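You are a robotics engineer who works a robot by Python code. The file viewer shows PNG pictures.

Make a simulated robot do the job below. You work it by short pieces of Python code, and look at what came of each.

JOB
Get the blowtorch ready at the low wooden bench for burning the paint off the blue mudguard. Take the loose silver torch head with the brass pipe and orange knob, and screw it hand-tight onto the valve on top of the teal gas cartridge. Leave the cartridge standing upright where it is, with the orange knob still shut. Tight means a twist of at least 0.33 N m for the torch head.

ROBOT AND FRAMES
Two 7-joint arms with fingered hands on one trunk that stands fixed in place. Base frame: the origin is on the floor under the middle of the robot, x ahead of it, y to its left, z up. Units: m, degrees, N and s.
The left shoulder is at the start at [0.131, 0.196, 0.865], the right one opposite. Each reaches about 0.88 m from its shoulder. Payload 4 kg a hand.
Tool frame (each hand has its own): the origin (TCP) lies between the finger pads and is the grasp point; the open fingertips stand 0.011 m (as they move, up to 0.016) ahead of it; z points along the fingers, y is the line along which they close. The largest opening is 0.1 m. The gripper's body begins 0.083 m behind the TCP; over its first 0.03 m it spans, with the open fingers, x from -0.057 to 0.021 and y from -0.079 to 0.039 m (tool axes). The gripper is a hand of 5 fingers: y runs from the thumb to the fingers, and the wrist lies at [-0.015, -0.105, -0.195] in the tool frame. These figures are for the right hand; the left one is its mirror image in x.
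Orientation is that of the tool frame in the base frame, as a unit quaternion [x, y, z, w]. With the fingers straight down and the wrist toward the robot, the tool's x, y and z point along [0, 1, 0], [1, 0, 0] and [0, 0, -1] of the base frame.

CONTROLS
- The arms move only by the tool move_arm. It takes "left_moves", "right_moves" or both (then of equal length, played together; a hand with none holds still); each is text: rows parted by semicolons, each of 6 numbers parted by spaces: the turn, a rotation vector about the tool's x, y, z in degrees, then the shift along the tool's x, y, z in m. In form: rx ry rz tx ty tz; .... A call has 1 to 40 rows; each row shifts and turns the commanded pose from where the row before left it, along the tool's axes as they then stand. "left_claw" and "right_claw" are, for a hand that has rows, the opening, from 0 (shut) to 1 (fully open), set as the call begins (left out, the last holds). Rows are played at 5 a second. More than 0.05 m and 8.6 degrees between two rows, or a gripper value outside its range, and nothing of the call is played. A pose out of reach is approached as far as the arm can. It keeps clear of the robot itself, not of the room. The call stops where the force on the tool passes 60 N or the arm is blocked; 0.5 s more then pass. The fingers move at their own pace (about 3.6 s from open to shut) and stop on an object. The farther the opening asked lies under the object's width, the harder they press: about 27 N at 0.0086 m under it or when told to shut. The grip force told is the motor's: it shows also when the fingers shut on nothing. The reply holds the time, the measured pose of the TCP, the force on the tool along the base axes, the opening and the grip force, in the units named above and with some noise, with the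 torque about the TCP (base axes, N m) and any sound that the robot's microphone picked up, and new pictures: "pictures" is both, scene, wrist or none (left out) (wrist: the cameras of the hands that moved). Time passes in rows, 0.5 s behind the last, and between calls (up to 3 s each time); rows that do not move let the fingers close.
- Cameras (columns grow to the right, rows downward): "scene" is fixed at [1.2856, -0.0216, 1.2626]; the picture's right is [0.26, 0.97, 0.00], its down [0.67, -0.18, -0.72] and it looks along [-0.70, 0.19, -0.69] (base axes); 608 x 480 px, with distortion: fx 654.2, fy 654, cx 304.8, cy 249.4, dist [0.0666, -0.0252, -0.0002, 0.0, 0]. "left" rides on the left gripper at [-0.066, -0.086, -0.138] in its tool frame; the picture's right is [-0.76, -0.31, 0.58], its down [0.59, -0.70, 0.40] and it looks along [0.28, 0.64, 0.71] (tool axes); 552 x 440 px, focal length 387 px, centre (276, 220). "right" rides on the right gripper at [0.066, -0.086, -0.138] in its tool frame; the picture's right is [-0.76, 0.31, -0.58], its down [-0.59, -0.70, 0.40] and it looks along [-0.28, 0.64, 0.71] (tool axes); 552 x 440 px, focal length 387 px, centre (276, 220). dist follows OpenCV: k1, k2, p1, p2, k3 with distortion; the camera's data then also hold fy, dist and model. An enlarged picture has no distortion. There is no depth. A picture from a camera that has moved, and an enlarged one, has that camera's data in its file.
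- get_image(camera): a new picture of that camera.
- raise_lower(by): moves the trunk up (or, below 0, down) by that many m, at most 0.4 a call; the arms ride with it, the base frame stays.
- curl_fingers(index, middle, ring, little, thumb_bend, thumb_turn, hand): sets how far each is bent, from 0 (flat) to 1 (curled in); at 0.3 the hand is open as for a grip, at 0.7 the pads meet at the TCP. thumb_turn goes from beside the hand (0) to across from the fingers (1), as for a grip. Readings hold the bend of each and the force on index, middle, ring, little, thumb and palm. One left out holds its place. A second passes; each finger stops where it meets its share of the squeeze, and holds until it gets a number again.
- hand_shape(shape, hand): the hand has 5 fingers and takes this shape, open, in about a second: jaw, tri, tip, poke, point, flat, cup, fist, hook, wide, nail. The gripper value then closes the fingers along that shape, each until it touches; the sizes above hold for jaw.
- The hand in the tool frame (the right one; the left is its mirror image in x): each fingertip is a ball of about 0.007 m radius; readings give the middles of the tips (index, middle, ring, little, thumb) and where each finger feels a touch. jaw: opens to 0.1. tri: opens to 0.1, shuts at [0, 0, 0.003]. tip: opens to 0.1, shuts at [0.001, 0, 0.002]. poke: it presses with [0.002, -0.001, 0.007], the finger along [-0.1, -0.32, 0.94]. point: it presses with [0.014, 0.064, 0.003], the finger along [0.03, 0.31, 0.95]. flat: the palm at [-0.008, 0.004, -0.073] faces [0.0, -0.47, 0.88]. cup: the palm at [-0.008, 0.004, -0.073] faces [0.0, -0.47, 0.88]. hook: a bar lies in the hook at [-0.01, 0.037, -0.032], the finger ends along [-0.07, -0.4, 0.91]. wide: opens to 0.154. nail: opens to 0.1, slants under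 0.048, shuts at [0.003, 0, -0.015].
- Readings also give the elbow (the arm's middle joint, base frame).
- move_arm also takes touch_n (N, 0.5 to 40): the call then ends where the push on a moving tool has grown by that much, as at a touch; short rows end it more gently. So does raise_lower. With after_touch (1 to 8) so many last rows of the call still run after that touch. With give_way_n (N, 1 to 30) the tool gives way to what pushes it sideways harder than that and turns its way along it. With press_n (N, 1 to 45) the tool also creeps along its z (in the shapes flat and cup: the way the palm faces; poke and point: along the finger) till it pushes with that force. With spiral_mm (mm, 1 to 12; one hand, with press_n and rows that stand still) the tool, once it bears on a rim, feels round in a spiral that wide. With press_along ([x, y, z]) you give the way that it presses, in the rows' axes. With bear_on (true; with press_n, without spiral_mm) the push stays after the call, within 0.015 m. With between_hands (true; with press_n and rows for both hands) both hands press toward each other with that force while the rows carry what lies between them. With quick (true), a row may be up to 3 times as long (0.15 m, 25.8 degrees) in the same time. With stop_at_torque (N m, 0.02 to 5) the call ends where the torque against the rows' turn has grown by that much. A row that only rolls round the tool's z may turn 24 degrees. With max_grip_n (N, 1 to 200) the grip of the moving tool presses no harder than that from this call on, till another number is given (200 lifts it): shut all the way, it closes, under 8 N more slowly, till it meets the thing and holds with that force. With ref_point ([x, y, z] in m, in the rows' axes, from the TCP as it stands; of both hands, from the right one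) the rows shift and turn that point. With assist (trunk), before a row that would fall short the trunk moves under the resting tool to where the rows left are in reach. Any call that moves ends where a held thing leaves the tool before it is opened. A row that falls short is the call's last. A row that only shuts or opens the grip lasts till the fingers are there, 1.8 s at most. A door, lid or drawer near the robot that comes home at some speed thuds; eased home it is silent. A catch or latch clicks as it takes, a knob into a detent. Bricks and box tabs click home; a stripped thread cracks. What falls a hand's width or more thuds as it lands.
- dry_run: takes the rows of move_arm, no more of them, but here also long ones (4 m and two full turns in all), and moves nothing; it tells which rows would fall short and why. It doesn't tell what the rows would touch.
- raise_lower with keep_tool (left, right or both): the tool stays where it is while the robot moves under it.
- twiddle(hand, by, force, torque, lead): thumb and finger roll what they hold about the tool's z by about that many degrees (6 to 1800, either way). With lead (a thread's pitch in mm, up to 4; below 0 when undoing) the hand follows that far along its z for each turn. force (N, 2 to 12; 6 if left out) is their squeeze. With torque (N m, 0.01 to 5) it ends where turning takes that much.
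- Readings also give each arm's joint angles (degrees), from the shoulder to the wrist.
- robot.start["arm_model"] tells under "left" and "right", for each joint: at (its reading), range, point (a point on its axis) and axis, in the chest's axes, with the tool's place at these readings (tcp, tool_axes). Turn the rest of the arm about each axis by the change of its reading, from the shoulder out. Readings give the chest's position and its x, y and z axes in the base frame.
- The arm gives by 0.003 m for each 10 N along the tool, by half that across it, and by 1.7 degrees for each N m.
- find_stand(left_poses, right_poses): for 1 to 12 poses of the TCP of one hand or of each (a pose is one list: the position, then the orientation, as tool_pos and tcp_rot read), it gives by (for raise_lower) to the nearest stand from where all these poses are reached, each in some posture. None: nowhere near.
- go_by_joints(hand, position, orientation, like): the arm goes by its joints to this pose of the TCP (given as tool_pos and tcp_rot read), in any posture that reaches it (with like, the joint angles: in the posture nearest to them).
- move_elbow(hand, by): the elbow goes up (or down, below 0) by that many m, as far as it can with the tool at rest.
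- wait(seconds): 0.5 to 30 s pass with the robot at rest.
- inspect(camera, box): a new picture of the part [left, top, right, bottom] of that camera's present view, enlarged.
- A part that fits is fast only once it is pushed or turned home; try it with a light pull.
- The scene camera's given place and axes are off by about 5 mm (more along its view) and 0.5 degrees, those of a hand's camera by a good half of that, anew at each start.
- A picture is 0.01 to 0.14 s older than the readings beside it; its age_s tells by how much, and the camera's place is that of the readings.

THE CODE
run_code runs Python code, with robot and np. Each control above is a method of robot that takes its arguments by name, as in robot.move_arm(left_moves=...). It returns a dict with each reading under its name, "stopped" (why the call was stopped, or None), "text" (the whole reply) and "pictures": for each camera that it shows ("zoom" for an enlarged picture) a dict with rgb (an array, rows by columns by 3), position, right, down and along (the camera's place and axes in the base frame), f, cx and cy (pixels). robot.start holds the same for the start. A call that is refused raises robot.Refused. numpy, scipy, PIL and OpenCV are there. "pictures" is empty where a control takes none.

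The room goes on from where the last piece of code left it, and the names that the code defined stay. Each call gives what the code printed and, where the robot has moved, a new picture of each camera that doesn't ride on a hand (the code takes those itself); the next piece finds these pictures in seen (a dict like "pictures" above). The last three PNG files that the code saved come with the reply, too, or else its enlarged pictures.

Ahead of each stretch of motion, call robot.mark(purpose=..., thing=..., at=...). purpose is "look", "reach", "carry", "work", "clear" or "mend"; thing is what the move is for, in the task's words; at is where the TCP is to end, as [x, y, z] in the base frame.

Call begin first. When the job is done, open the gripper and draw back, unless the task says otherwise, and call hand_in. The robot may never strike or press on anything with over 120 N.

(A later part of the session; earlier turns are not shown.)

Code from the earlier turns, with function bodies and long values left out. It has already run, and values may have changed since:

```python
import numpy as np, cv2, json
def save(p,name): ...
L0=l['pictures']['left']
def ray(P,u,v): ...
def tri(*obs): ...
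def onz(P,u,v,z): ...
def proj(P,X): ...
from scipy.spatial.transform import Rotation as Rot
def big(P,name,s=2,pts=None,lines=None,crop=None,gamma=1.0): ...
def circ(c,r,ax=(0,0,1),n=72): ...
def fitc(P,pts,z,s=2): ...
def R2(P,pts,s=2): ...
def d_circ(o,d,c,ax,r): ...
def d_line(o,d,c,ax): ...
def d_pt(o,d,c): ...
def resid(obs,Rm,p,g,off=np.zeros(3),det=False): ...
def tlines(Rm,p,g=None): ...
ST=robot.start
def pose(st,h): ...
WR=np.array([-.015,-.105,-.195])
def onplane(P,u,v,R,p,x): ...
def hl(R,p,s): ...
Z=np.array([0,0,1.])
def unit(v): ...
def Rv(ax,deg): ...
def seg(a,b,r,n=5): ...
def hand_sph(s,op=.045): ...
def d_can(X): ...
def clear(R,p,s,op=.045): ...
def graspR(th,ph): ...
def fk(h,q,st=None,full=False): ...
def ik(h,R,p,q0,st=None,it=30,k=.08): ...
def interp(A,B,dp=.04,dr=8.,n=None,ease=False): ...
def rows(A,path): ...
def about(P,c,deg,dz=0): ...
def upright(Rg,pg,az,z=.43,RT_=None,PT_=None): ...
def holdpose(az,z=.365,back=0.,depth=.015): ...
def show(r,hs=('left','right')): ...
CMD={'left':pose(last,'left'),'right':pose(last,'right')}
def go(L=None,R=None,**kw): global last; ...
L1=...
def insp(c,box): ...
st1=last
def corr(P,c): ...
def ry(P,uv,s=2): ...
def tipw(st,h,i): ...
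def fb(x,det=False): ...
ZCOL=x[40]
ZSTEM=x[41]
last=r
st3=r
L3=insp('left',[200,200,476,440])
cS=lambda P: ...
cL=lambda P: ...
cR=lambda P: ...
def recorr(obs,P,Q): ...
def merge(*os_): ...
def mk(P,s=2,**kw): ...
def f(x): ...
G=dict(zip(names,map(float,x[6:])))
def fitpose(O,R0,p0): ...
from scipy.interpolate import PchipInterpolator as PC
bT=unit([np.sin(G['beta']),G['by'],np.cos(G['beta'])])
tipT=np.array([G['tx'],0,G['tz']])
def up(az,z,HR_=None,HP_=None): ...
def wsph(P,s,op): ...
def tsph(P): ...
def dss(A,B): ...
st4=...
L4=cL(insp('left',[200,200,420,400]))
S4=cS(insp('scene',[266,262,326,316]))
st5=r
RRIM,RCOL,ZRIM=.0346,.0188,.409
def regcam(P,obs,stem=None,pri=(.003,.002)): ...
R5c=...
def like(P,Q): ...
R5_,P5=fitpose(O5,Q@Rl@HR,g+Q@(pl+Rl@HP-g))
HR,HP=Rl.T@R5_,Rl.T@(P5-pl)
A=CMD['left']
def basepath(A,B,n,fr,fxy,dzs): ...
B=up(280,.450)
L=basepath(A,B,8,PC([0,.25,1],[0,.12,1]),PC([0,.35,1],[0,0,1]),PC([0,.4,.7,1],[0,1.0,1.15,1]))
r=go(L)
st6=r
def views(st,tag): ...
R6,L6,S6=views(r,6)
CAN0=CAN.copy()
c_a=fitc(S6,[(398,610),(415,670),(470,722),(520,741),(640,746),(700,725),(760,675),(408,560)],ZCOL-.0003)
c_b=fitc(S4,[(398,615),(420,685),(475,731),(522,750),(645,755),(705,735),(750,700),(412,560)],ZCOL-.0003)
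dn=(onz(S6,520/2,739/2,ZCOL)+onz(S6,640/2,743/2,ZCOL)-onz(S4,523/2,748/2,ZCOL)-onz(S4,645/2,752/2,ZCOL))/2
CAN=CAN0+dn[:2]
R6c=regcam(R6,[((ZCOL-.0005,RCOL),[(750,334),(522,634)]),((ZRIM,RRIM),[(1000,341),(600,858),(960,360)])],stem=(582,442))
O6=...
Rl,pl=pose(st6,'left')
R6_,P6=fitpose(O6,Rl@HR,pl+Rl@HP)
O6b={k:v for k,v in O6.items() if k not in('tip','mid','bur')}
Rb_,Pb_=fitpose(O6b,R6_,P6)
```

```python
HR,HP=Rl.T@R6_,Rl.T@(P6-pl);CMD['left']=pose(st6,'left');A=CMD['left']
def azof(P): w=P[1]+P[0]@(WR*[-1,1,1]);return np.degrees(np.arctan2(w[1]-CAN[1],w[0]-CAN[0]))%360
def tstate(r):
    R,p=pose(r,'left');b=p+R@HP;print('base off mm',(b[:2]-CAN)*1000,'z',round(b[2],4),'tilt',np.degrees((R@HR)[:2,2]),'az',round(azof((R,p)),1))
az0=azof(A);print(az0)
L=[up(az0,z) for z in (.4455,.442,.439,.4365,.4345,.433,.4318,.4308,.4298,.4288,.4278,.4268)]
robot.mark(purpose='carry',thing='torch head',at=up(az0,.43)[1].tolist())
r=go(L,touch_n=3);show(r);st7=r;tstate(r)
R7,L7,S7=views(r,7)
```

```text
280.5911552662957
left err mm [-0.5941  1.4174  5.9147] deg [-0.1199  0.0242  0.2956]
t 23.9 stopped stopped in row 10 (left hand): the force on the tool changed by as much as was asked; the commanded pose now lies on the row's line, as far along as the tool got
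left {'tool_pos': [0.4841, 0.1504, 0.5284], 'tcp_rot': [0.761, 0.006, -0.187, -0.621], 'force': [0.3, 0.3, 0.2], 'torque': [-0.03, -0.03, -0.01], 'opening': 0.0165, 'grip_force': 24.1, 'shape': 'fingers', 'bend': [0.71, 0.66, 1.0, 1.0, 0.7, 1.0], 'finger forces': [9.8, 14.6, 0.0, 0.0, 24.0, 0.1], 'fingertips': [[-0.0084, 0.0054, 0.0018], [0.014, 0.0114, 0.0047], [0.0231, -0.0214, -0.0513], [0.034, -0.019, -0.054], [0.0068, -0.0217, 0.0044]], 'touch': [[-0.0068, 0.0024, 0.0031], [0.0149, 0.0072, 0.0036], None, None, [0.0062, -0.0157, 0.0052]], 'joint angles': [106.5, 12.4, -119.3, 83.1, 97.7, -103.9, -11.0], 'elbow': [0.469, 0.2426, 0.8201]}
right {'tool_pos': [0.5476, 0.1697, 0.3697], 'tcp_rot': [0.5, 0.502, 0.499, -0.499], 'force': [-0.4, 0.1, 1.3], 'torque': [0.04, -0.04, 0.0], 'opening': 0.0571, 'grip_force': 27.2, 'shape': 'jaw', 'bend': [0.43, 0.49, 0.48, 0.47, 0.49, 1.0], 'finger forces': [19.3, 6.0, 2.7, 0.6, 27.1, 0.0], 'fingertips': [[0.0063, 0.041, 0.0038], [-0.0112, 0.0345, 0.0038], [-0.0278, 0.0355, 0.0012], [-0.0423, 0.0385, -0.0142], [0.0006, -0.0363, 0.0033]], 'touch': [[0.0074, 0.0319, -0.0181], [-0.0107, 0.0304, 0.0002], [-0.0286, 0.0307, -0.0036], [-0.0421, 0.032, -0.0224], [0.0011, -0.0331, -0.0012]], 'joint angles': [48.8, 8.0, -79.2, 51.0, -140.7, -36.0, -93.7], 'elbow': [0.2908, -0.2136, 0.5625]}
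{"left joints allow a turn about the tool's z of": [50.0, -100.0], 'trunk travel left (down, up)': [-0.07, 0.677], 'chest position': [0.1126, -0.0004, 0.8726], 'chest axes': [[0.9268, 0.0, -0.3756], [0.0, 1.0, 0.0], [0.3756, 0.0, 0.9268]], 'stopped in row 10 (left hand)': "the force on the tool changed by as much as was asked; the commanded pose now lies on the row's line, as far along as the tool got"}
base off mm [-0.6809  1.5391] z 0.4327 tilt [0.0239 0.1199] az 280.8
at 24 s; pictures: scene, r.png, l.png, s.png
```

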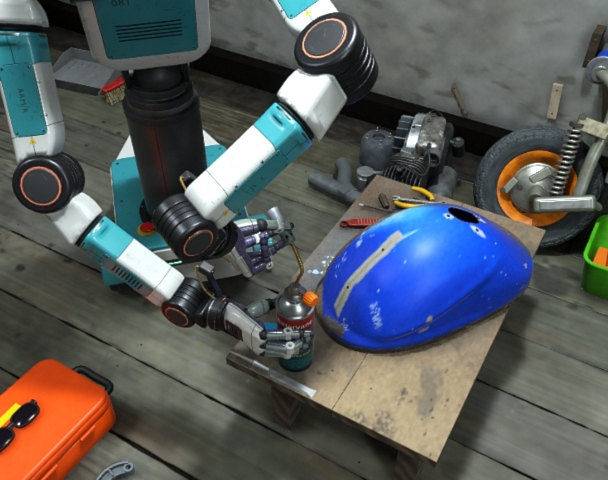

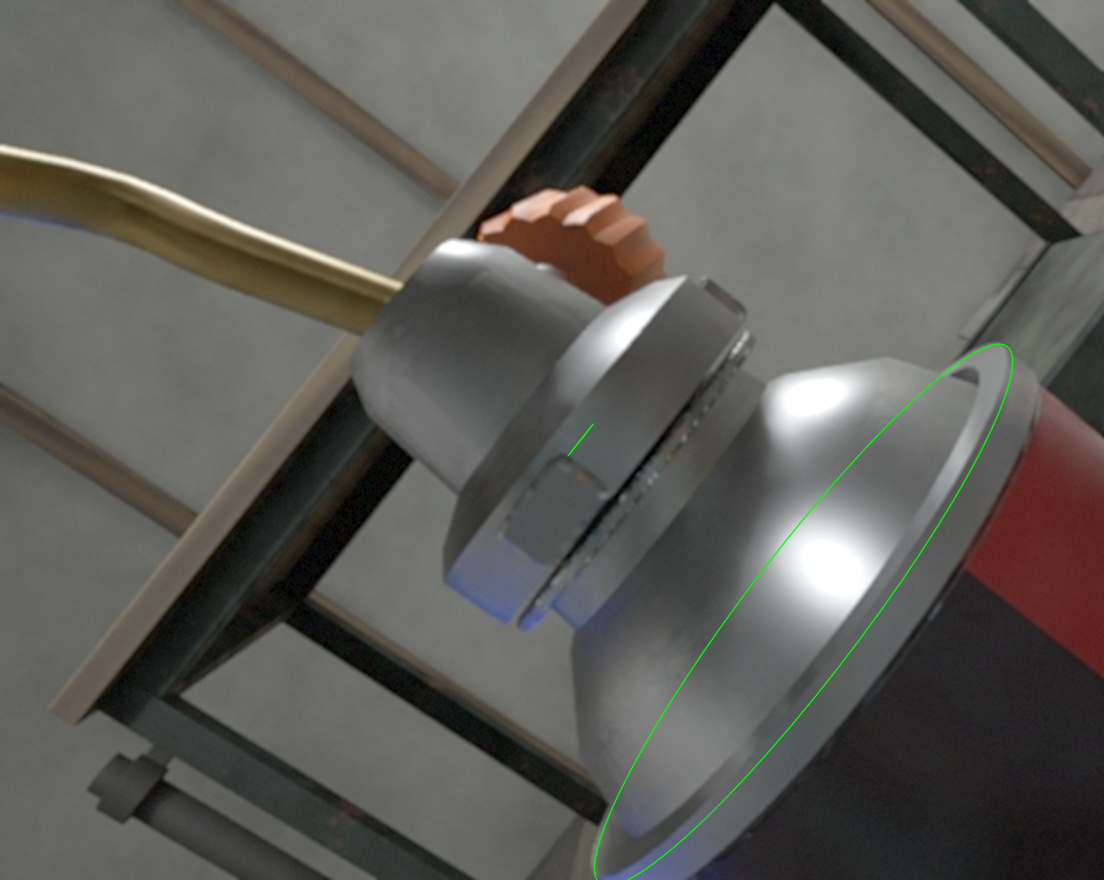

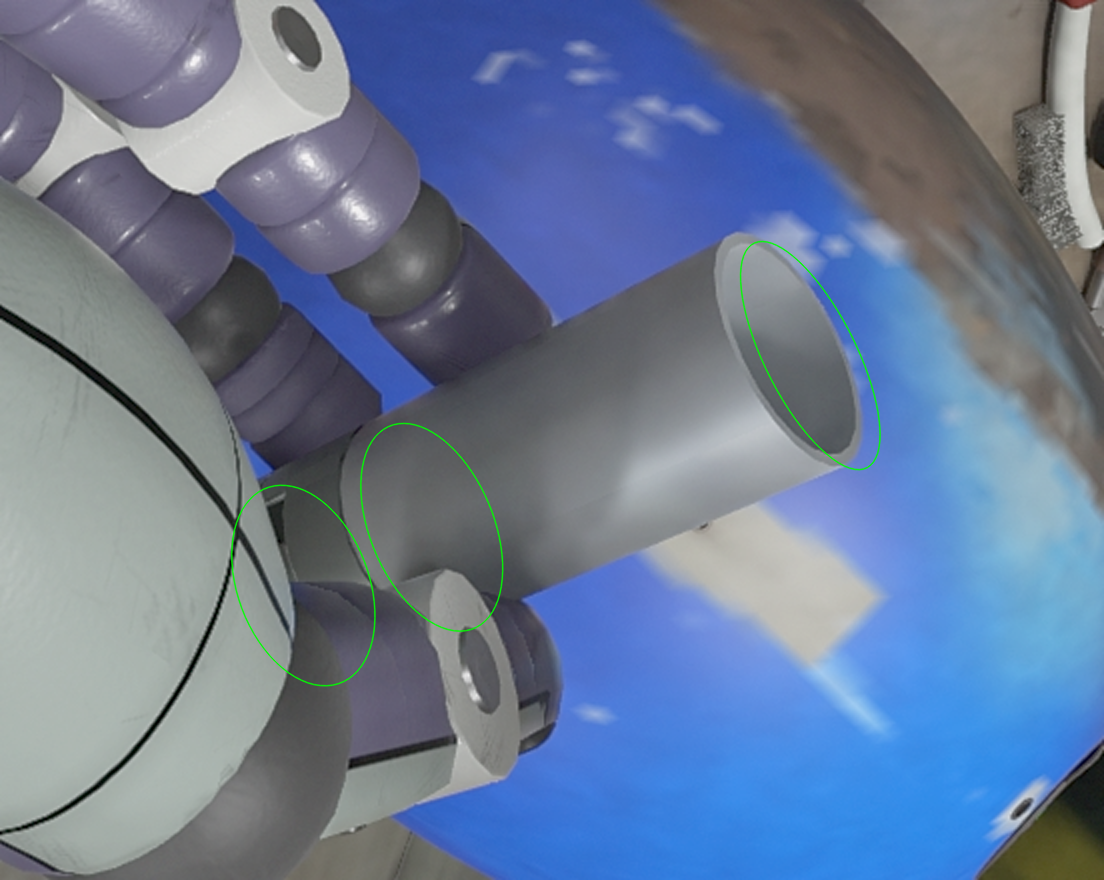

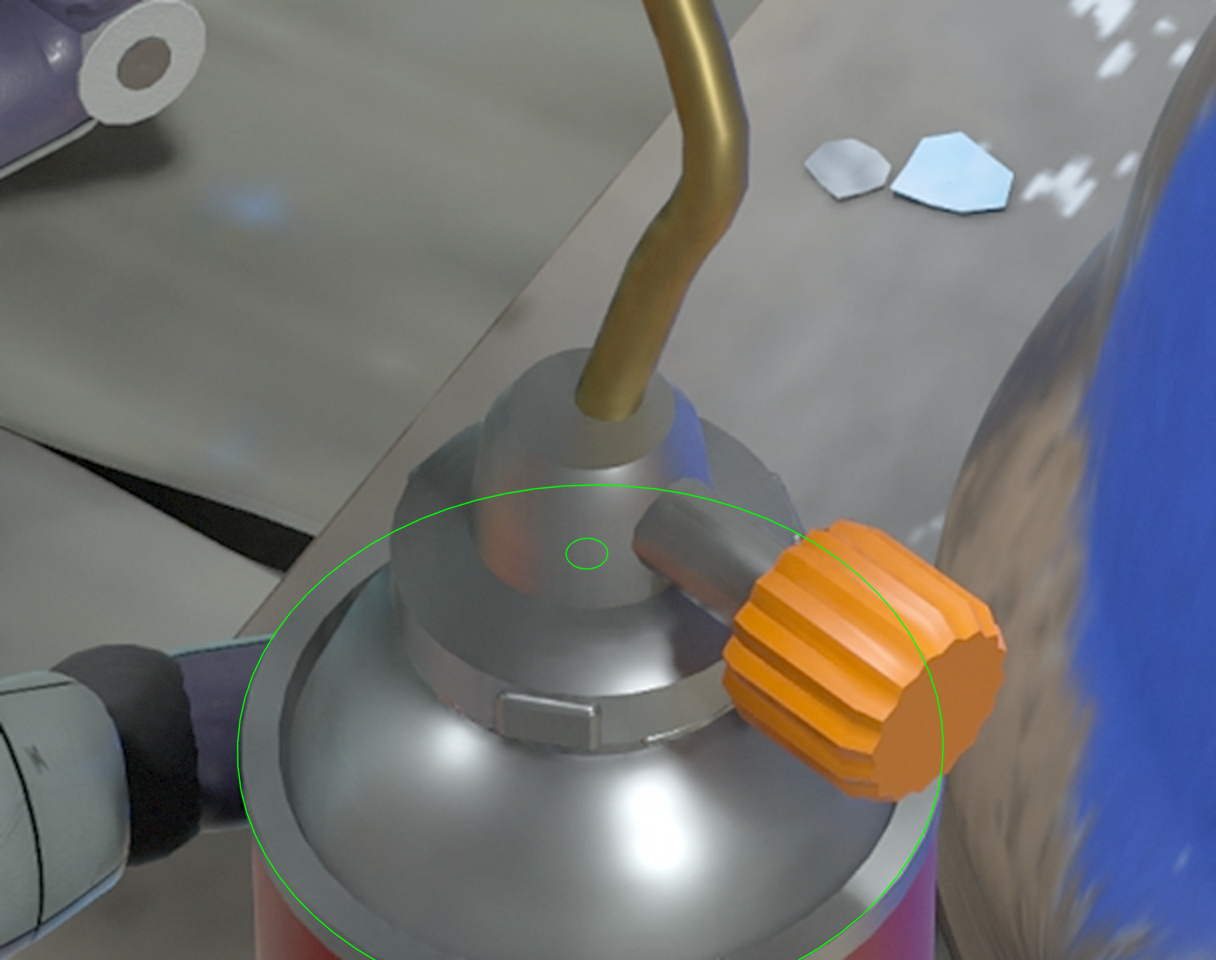

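```python
for st,P in ((ST,cL(L0)),(st1,cL(L1)),(st3,cL(L3)),(st4,L4),(st6,L6),(st7,L7)):
    R,p=pose(st,'left');print(R.T@(P['position']-p),R.T@P['along'],'fk',(fk('left',st['left_joint angles'],st)[1]-p)*1000)
R7c=like(R7,R6c)
O7=merge(mk(R7c,b0=[(508,623),(746,318)],b1=[(443,575),(686,276),(520,480),(620,360)],n=[(459,495),(607,306)],t=[(351,362),(443,239)]),
 mk(S7,b1=[(390,548),(406,613),(456,666),(636,696),(696,678),(446,442),(746,442)],n=[(477,530),(516,586),(596,608),(656,596)],t=[(508,405),(536,453),(596,468),(656,446),(676,405),(551,355)],stem=[(656,570),(720,617),(726,494),(786,532)]),
 mk(L7,tip=[(740,232),(714,271),(729,336),(779,426),(836,465),(861,421),(839,336),(789,259)],mid=[(360,428),(341,472),(347,532),(372,583)],bur=[(570,319),(700,252),(560,585),(800,484)]))
R7_,P7=fitpose(O7,R6_,np.r_[CAN,.431]);print(P7,(P7[:2]-CAN)*1000,np.degrees(R7_[:2,2]))
for st,Rt,Pt in ((st4,R5_,P5),(st6,R6_,P6),(st7,R7_,P7)):
    R,p=pose(st,'left');print('HP',R.T@(Pt-p),'axis',R.T@Rt[:,2])
print(resid(O7,R7_,P7,G,det=True))
```

```text
[-0.0671 -0.0818 -0.135 ] [0.2833 0.6371 0.7168] fk [-1.4061 -1.1229  0.9392]
[-0.0656 -0.0819 -0.1352] [0.283  0.6388 0.7154] fk [-0.5625  0.0902  0.7305]
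[-0.0665 -0.0832 -0.1331] [0.2849 0.6398 0.7138] fk [-1.1534 -1.2197 -0.2173]
[-0.064  -0.0819 -0.1347] [0.2814 0.6382 0.7166] fk [-0.0946 -0.2303 -0.0786]
[-0.0666 -0.0831 -0.1359] [0.2815 0.6398 0.7151] fk [-0.3106 -1.1849  0.9126]
[-0.0655 -0.0816 -0.136 ] [0.2853 0.6384 0.7148] fk [ 0.2234 -0.7262 -0.7643]
cost 1.77 max 0.77
[0.5481 0.1585 0.4313] [0.9056 0.5623] [-0.0849  0.0918]
HP [0.088  0.0741 0.0042] axis [-0.2784 -0.9494 -0.1455]
HP [0.0867 0.0747 0.0055] axis [-0.2763 -0.9482 -0.1567]
HP [0.0883 0.0759 0.0043] axis [-0.2782 -0.9477 -0.1566]
{'b0': array([ 0.06, -0.2 ]), 'b1': array([ 0.31,  0.28, -0.17, -0.09, -0.09, -0.46, -0.77, -0.43, -0.35, -0.2 , -0.23]), 'n': array([ 0.09,  0.29,  0.36,  0.06, -0.13, -0.21]), 't': array([-0.44,  0.02,  0.13,  0.23,  0.23,  0.23,  0.15,  0.07]), 'stem': array([-0.06,  0.25,  0.21,  0.37]), 'tip': array([-0.46, -0.2 , -0.05, -0.06, -0.12, -0.51, -0.74, -0.76]), 'mid': array([ 0.1 ,  0.07, -0.14, -0.19]), 'bur': array([0.06, 0.16, 0.56, 0.38])}
at 24 s; pictures: none, as the robot has not moved
```

```python
HP=np.array([.0877,.0749,.0047]);AX=unit([-.2773,-.948,-.1566]);R,p=pose(st7,'left');HR=R.T@R7_
HR=Rot.from_rotvec(np.cross(HR[:,2],AX)).as_matrix()@HR
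def twist(r):
    o=[]
    for h in('left','right'):
        F=np.array(r.get(h+'_mean force',r[h+'_force']));T=np.array(r[h+'_torque']);d=np.array(r[h+'_tool_pos'])-np.r_[CAN,.43]
        o.append((h,F,T+np.cross(d,F)))
    print(o)
def turn(steps,**kw):
    global last
    r=robot.move_arm(left_moves='; '.join('%.4f %.4f %.4f 0 0 0'%tuple(-AX*s) for s in steps),ref_point=HP.tolist(),**kw);last=r;CMD['left']=pose(r,'left');return r
robot.mark(purpose='work',thing='torch head',at=up(220,.43)[1].tolist())
r=turn([2,4,6,7,7,7,7,7,7,6],press_n=1.5,press_along=(-AX).tolist(),stop_at_torque=0.3)
show(r);tstate(r);twist(r);st8=r
R8,L8,S8=views(r,8)
```

```text
t 26.3 stopped None
left {'tool_pos': [0.5099, 0.21, 0.526], 'tcp_rot': [0.662, -0.374, 0.152, -0.631], 'force': [-0.1, 0.1, 0.5], 'torque': [-0.04, -0.03, 0.0], 'opening': 0.0165, 'grip_force': 23.8, 'shape': 'fingers', 'bend': [0.71, 0.66, 1.0, 1.0, 0.7, 1.0], 'finger forces': [9.7, 13.9, 0.1, 0.0, 24.6, 0.0], 'fingertips': [[-0.0084, 0.0054, 0.0018], [0.0146, 0.0111, 0.0026], [0.0231, -0.0214, -0.0513], [0.034, -0.019, -0.054], [0.0068, -0.0217, 0.0044]], 'touch': [[-0.007, 0.0018, 0.0021], [0.015, 0.0072, 0.004], None, None, [0.0073, -0.0156, 0.0044]], 'joint angles': [115.4, 18.6, -135.5, 119.3, 58.8, -95.5, -31.6], 'elbow': [0.4627, 0.2854, 0.8637]}
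right {'tool_pos': [0.5475, 0.17, 0.3697], 'tcp_rot': [0.5, 0.502, 0.499, -0.499], 'force': [-0.2, 1.2, 1.2], 'torque': [0.02, 0.01, 0.0], 'opening': 0.0567, 'grip_force': 27.7, 'shape': 'jaw', 'bend': [0.43, 0.49, 0.47, 0.46, 0.49, 1.0], 'finger forces': [18.8, 6.2, 3.0, 1.5, 28.9, 0.0], 'fingertips': [[0.0063, 0.041, 0.0038], [-0.0112, 0.0345, 0.0038], [-0.0277, 0.0356, 0.0005], [-0.0438, 0.0392, -0.014], [0.0003, -0.0362, 0.003]], 'touch': [[0.007, 0.0319, -0.0179], [-0.011, 0.0299, -0.0006], [-0.0262, 0.0308, -0.0029], [-0.0442, 0.0301, -0.025], [-0.0001, -0.0332, -0.0007]], 'joint angles': [48.8, 8.0, -79.2, 50.9, -140.6, -35.9, -93.8], 'elbow': [0.2915, -0.2133, 0.562]}
{"left joints allow a turn about the tool's z of": [70.0, -230.0], 'trunk travel left (down, up)': [-0.07, 0.677], 'chest position': [0.1125, -0.0004, 0.8726], 'chest axes': [[0.9268, 0.0, -0.3755], [0.0, 1.0, -0.0001], [0.3755, 0.0001, 0.9268]]}
base off mm [2.2786 0.9552] z 0.4304 tilt [-0.2632  0.2739] az 220.2
[('left', array([-0.1,  0.1,  0.5]), array([-0.0235, -0.021 ,  0.0015])), ('right', array([-0.2,  1.2,  1.2]), array([0.1069, 0.0216, 0.0028]))]
at 26 s; pictures: scene, r.png, l.png, s.png
```

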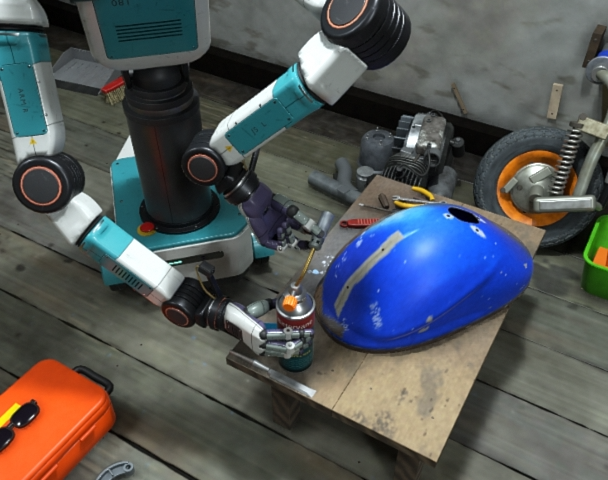

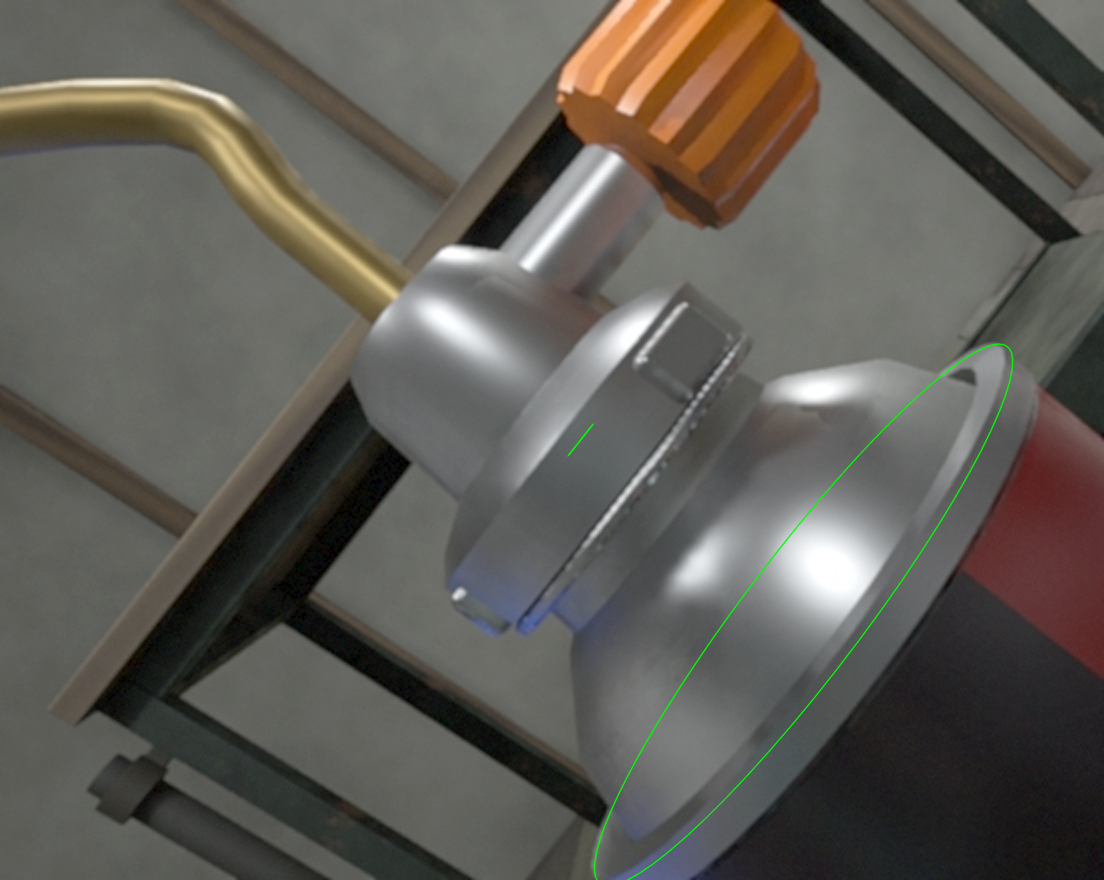

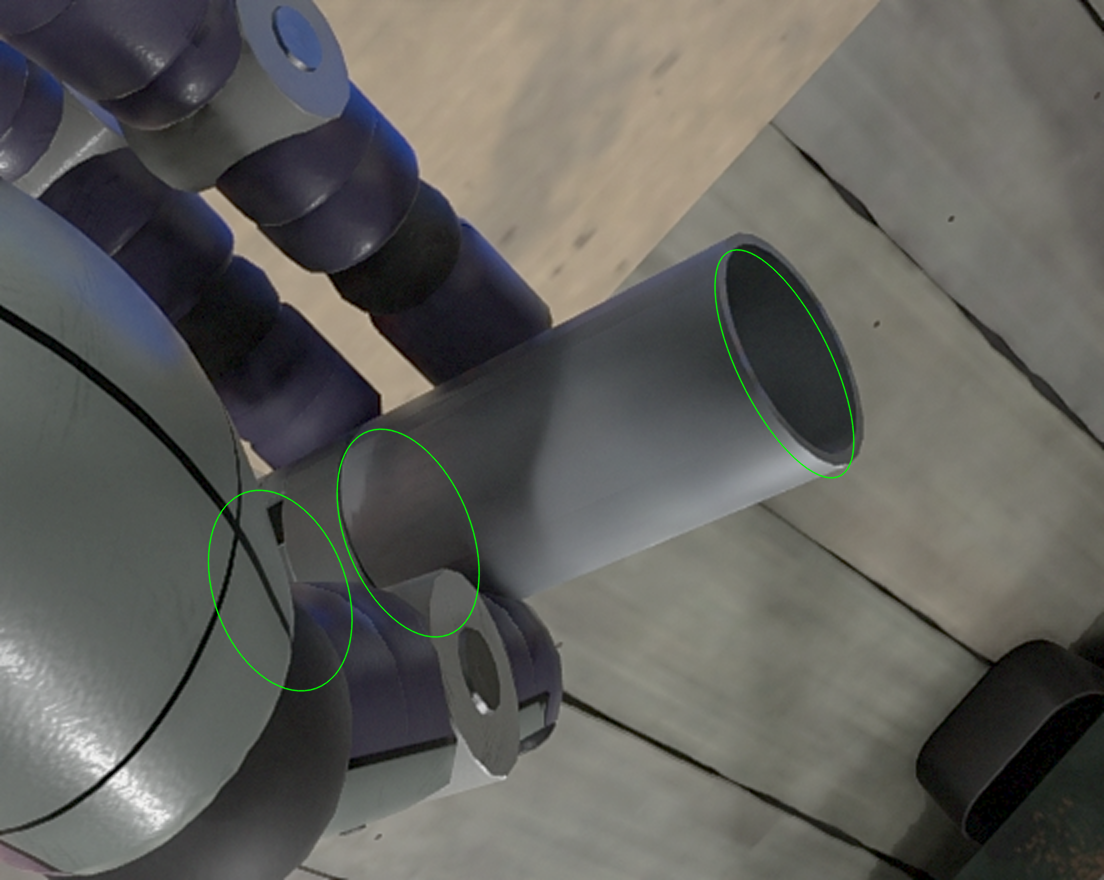

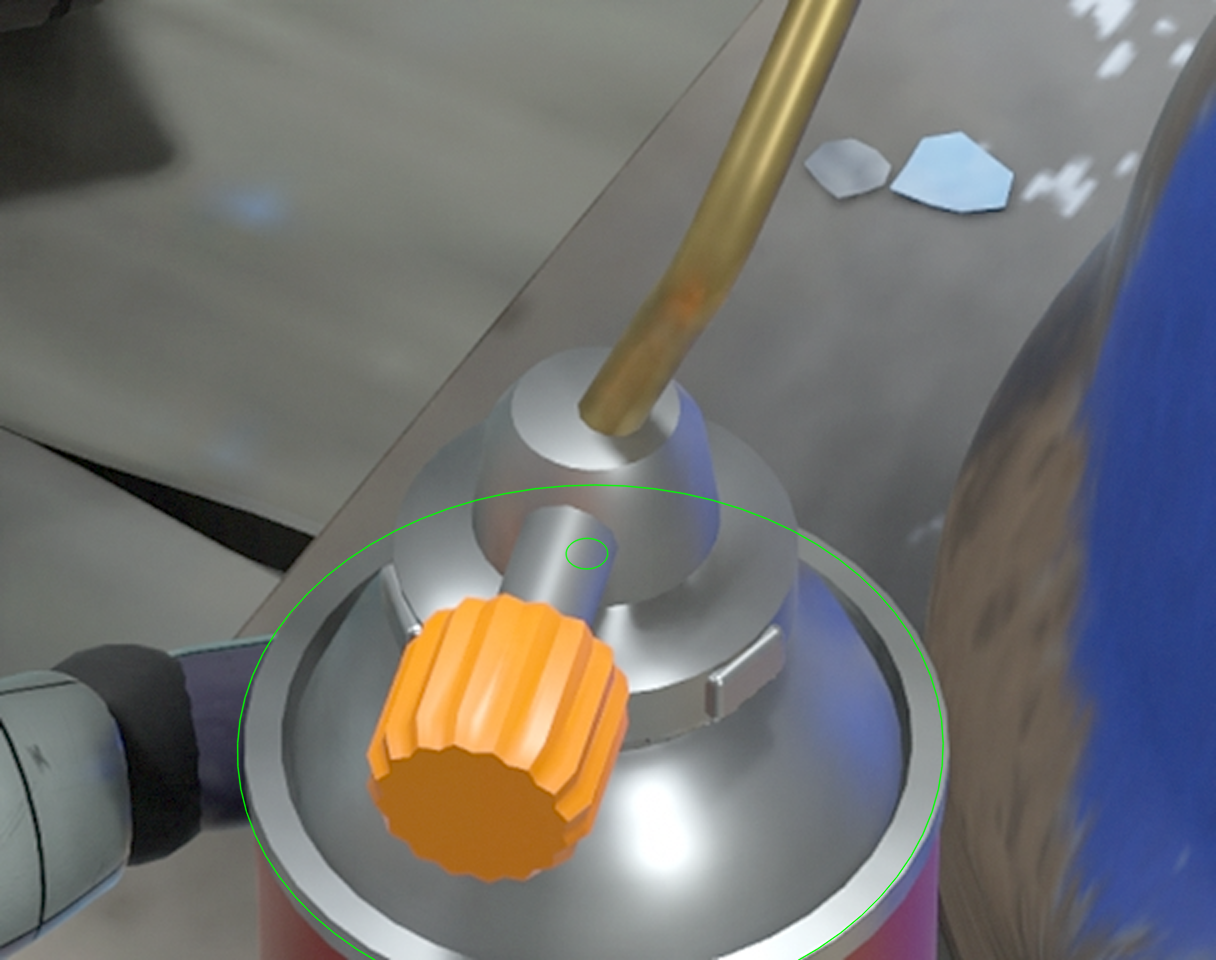

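```python
azs=list(range(210,-130,-10))
d=robot.dry_run(left_moves=rows(CMD['left'],[about(CMD['left'],CAN,a-220) for a in azs]))['text'].split('\n')[0];print(d)
robot.mark(purpose='work',thing='torch head',at=up(100,.43)[1].tolist())
r=turn([4]+[8]*14+[4],press_n=2.0,press_along=(-AX).tolist(),stop_at_torque=0.3)
show(r);tstate(r);twist(r);st9=r
R9,L9,S9=views(r,9)
```

```text
left hand would fall short: row 27, 28, 29, 30, 31, 32, 33, 34 (row 27: joint 6, 7 at its end (1 is at the shoulder); short by 0.009 m and 9.0 degrees; another posture of the arm reaches the last pose; with assist the robot looks for a place from which the rows are in reach)
t 29.4 stopped stopped in row 11 (left hand): the held thing left the tool; the commanded pose is now the measured one
left {'tool_pos': [0.5841, 0.2099, 0.5266], 'tcp_rot': [-0.308, 0.696, -0.495, 0.419], 'force': [-1.9, 0.5, -0.8], 'torque': [0.02, -0.01, -0.05], 'opening': 0.0, 'grip_force': 1.3, 'shape': 'fingers', 'bend': [0.77, 0.73, 0.99, 1.0, 0.71, 1.0], 'finger forces': [0.0, 0.8, 2.2, 0.0, 0.0, 0.1], 'fingertips': [[-0.0045, -0.0047, -0.003], [0.0123, 0.0029, -0.0003], [0.0235, -0.0212, -0.0497], [0.034, -0.019, -0.054], [0.0055, -0.0056, 0.0025]], 'touch': [None, [0.0157, 0.0079, -0.0138], [0.0229, 0.0014, -0.0369], None, None], 'joint angles': [120.2, 56.1, -145.6, 127.0, -2.4, -49.0, -92.4], 'elbow': [0.3386, 0.4713, 0.8694]}
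right {'tool_pos': [0.5492, 0.1689, 0.3698], 'tcp_rot': [0.505, 0.495, 0.5, -0.5], 'force': [1.4, 0.4, 2.3], 'torque': [0.08, 0.18, -0.09], 'opening': 0.0572, 'grip_force': 26.7, 'shape': 'jaw', 'bend': [0.42, 0.48, 0.46, 0.43, 0.49, 1.0], 'finger forces': [17.1, 7.5, 4.0, 0.0, 26.5, 0.1], 'fingertips': [[0.0057, 0.0416, 0.0033], [-0.0105, 0.0347, 0.0036], [-0.0271, 0.0374, 0.0006], [-0.0426, 0.042, -0.0167], [-0.0013, -0.0343, 0.0034]], 'touch': [[0.0067, 0.0339, -0.0176], [-0.0102, 0.0327, -0.0006], [-0.0275, 0.0322, -0.0035], None, [-0.0007, -0.0315, -0.0011]], 'joint angles': [48.6, 8.1, -78.7, 51.4, -140.1, -35.3, -93.7], 'elbow': [0.2885, -0.2177, 0.5596]}
{"left joints allow a turn about the tool's z of": [120.0, -320.0], 'trunk travel left (down, up)': [-0.07, 0.677], 'chest position': [0.1126, -0.0001, 0.8725], 'chest axes': [[0.9267, -0.0002, -0.3758], [0.0, 1.0, -0.0004], [0.3758, 0.0003, 0.9267]], 'stopped in row 11 (left hand)': 'the held thing left the tool; the commanded pose is now the measured one'}
base off mm [-0.1776 -0.0364] z 0.4305 tilt [ 0.0802 -0.1171] az 147.6
[('left', array([-1.9,  0.5, -0.8]), array([-0.0699, -0.164 ,  0.0673])), ('right', array([1.4, 0.4, 2.3]), array([ 0.1294,  0.091 , -0.1046]))]
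at 29 s; pictures: scene, r.png, l.png, s.png
```

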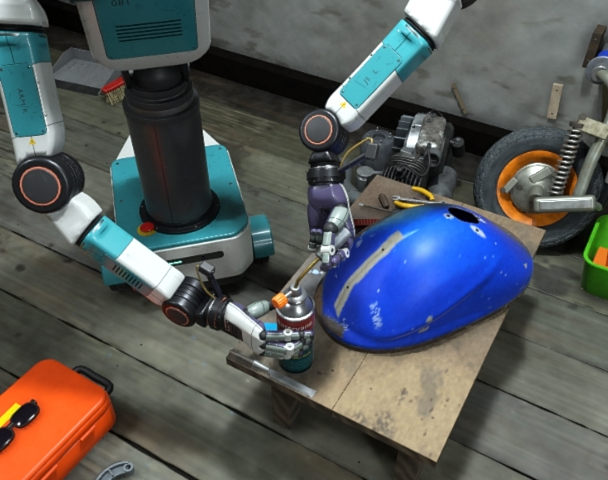

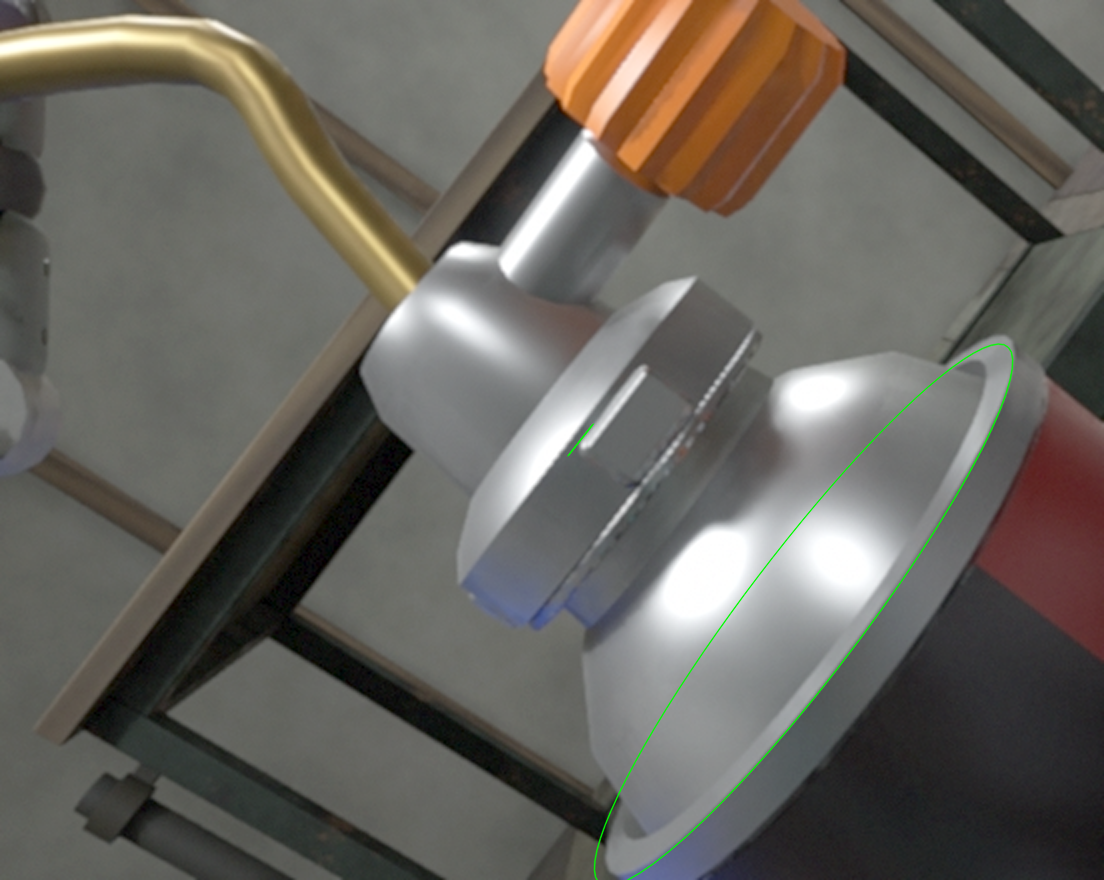

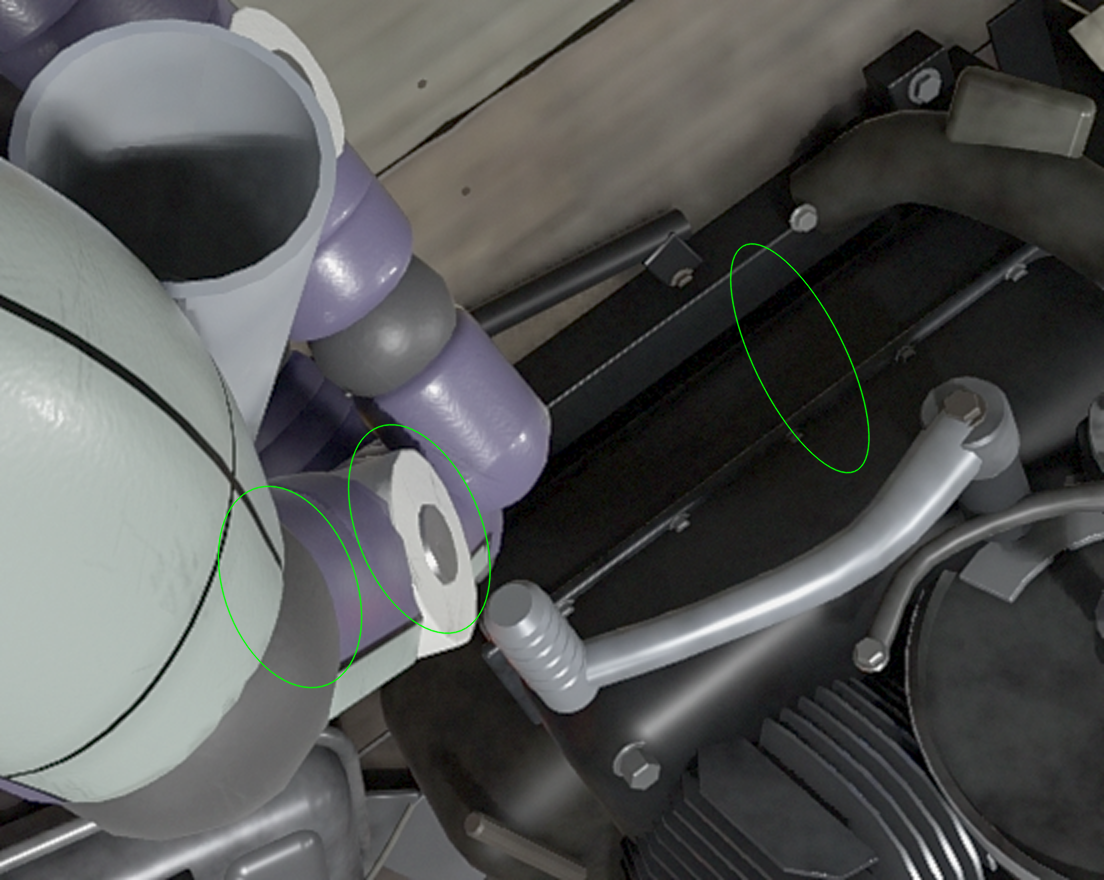

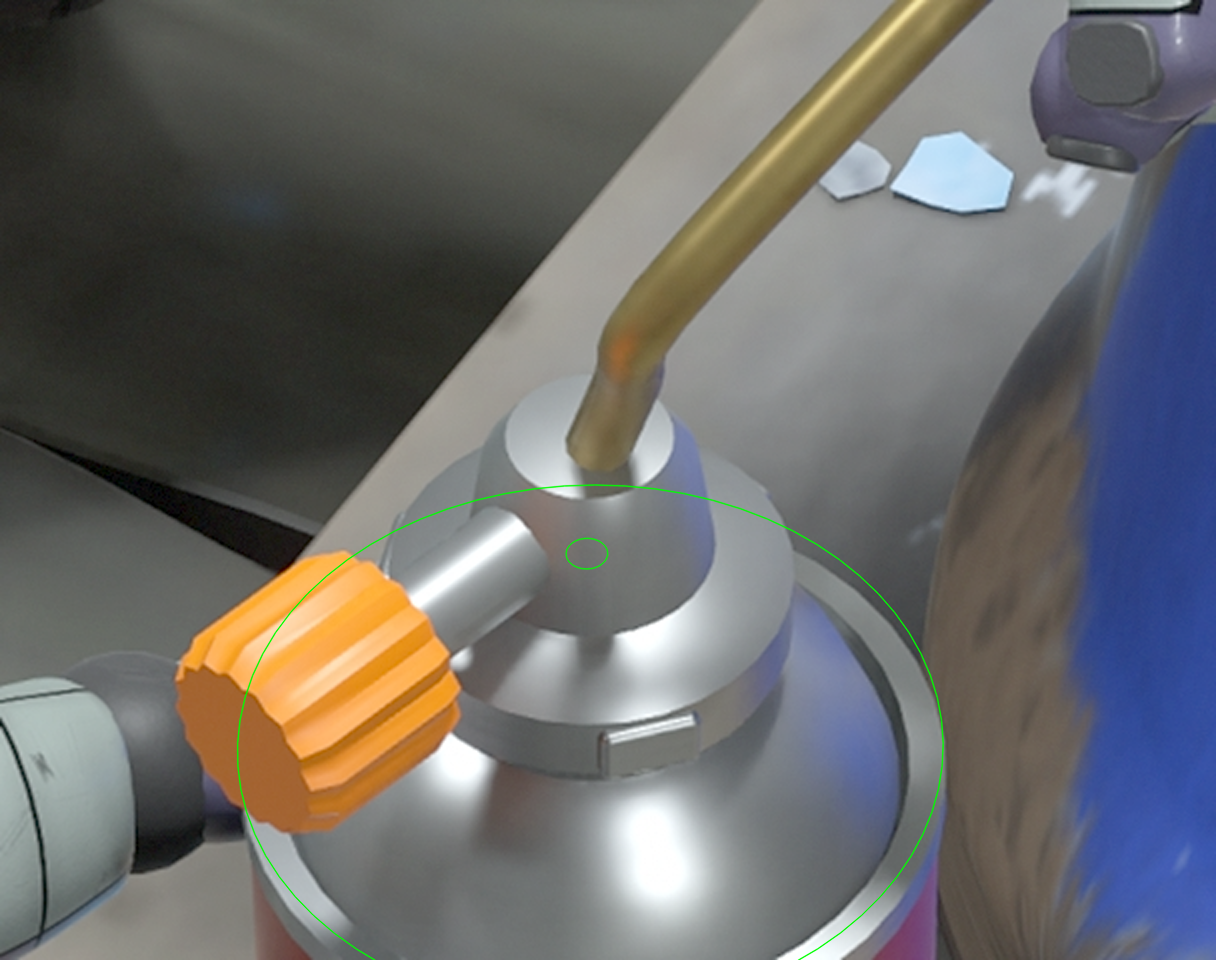

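```python
S9b=cS(insp('scene',[270,190,380,320]));L9f=cL(robot.get_image(camera='left')['pictures']['left']);R9f=cR(robot.get_image(camera='right')['pictures']['right'])
O9=merge(mk(S9,b1=[(793,570),(770,650),(715,700),(590,723),(520,712),(740,472),(430,483)],n=[(714,550),(690,597),(640,628),(590,635),(545,626)],t=[(505,437),(530,482),(590,498),(650,480),(673,437),(545,384)],stem=[(400,574),(470,523),(460,640),(520,598)]),
 mk(L9,tip=[(10,145),(50,65),(160,20),(270,55),(335,160),(310,240),(240,288),(175,298)],bur=[(300,310),(270,400)]))
R9_,P9=fitpose(O9,Rv(Z,-95)@R7_,np.r_[CAN+[.003,0],.4305]);print(R9_,P9,np.degrees(Rot.from_matrix(R9_@R7_.T).as_rotvec()))
R,p=pose(st9,'left');print('tip',R.T@(P9+R9_@tipT-p),'rear',R.T@(P9+R9_@(tipT-.0625*bT)-p));print(R)
big(S9b,'s.png',2,gamma=.7,lines=tlines(R9_,P9));big(L9f,'l.png',2,gamma=.7,lines=tlines(R9_,P9));big(R9f,'r.png',2,gamma=.7)
```

```text
cost 1.25 max 1.22
[[-0.127  -0.9914 -0.0318]
 [ 0.9919 -0.1272  0.0025]
 [-0.0065 -0.0312  0.9995]] [0.5531 0.157  0.4325] [  1.4752  -1.5394 -91.1604]
tip [-0.0197 -0.0088 -0.0629] rear [ 0.0245  0.0026 -0.0202]
[[-0.4591 -0.0139  0.8883]
 [-0.8437  0.3201 -0.431 ]
 [-0.2784 -0.9473 -0.1587]]
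at 29 s; pictures: s.png, l.png, r.png
```

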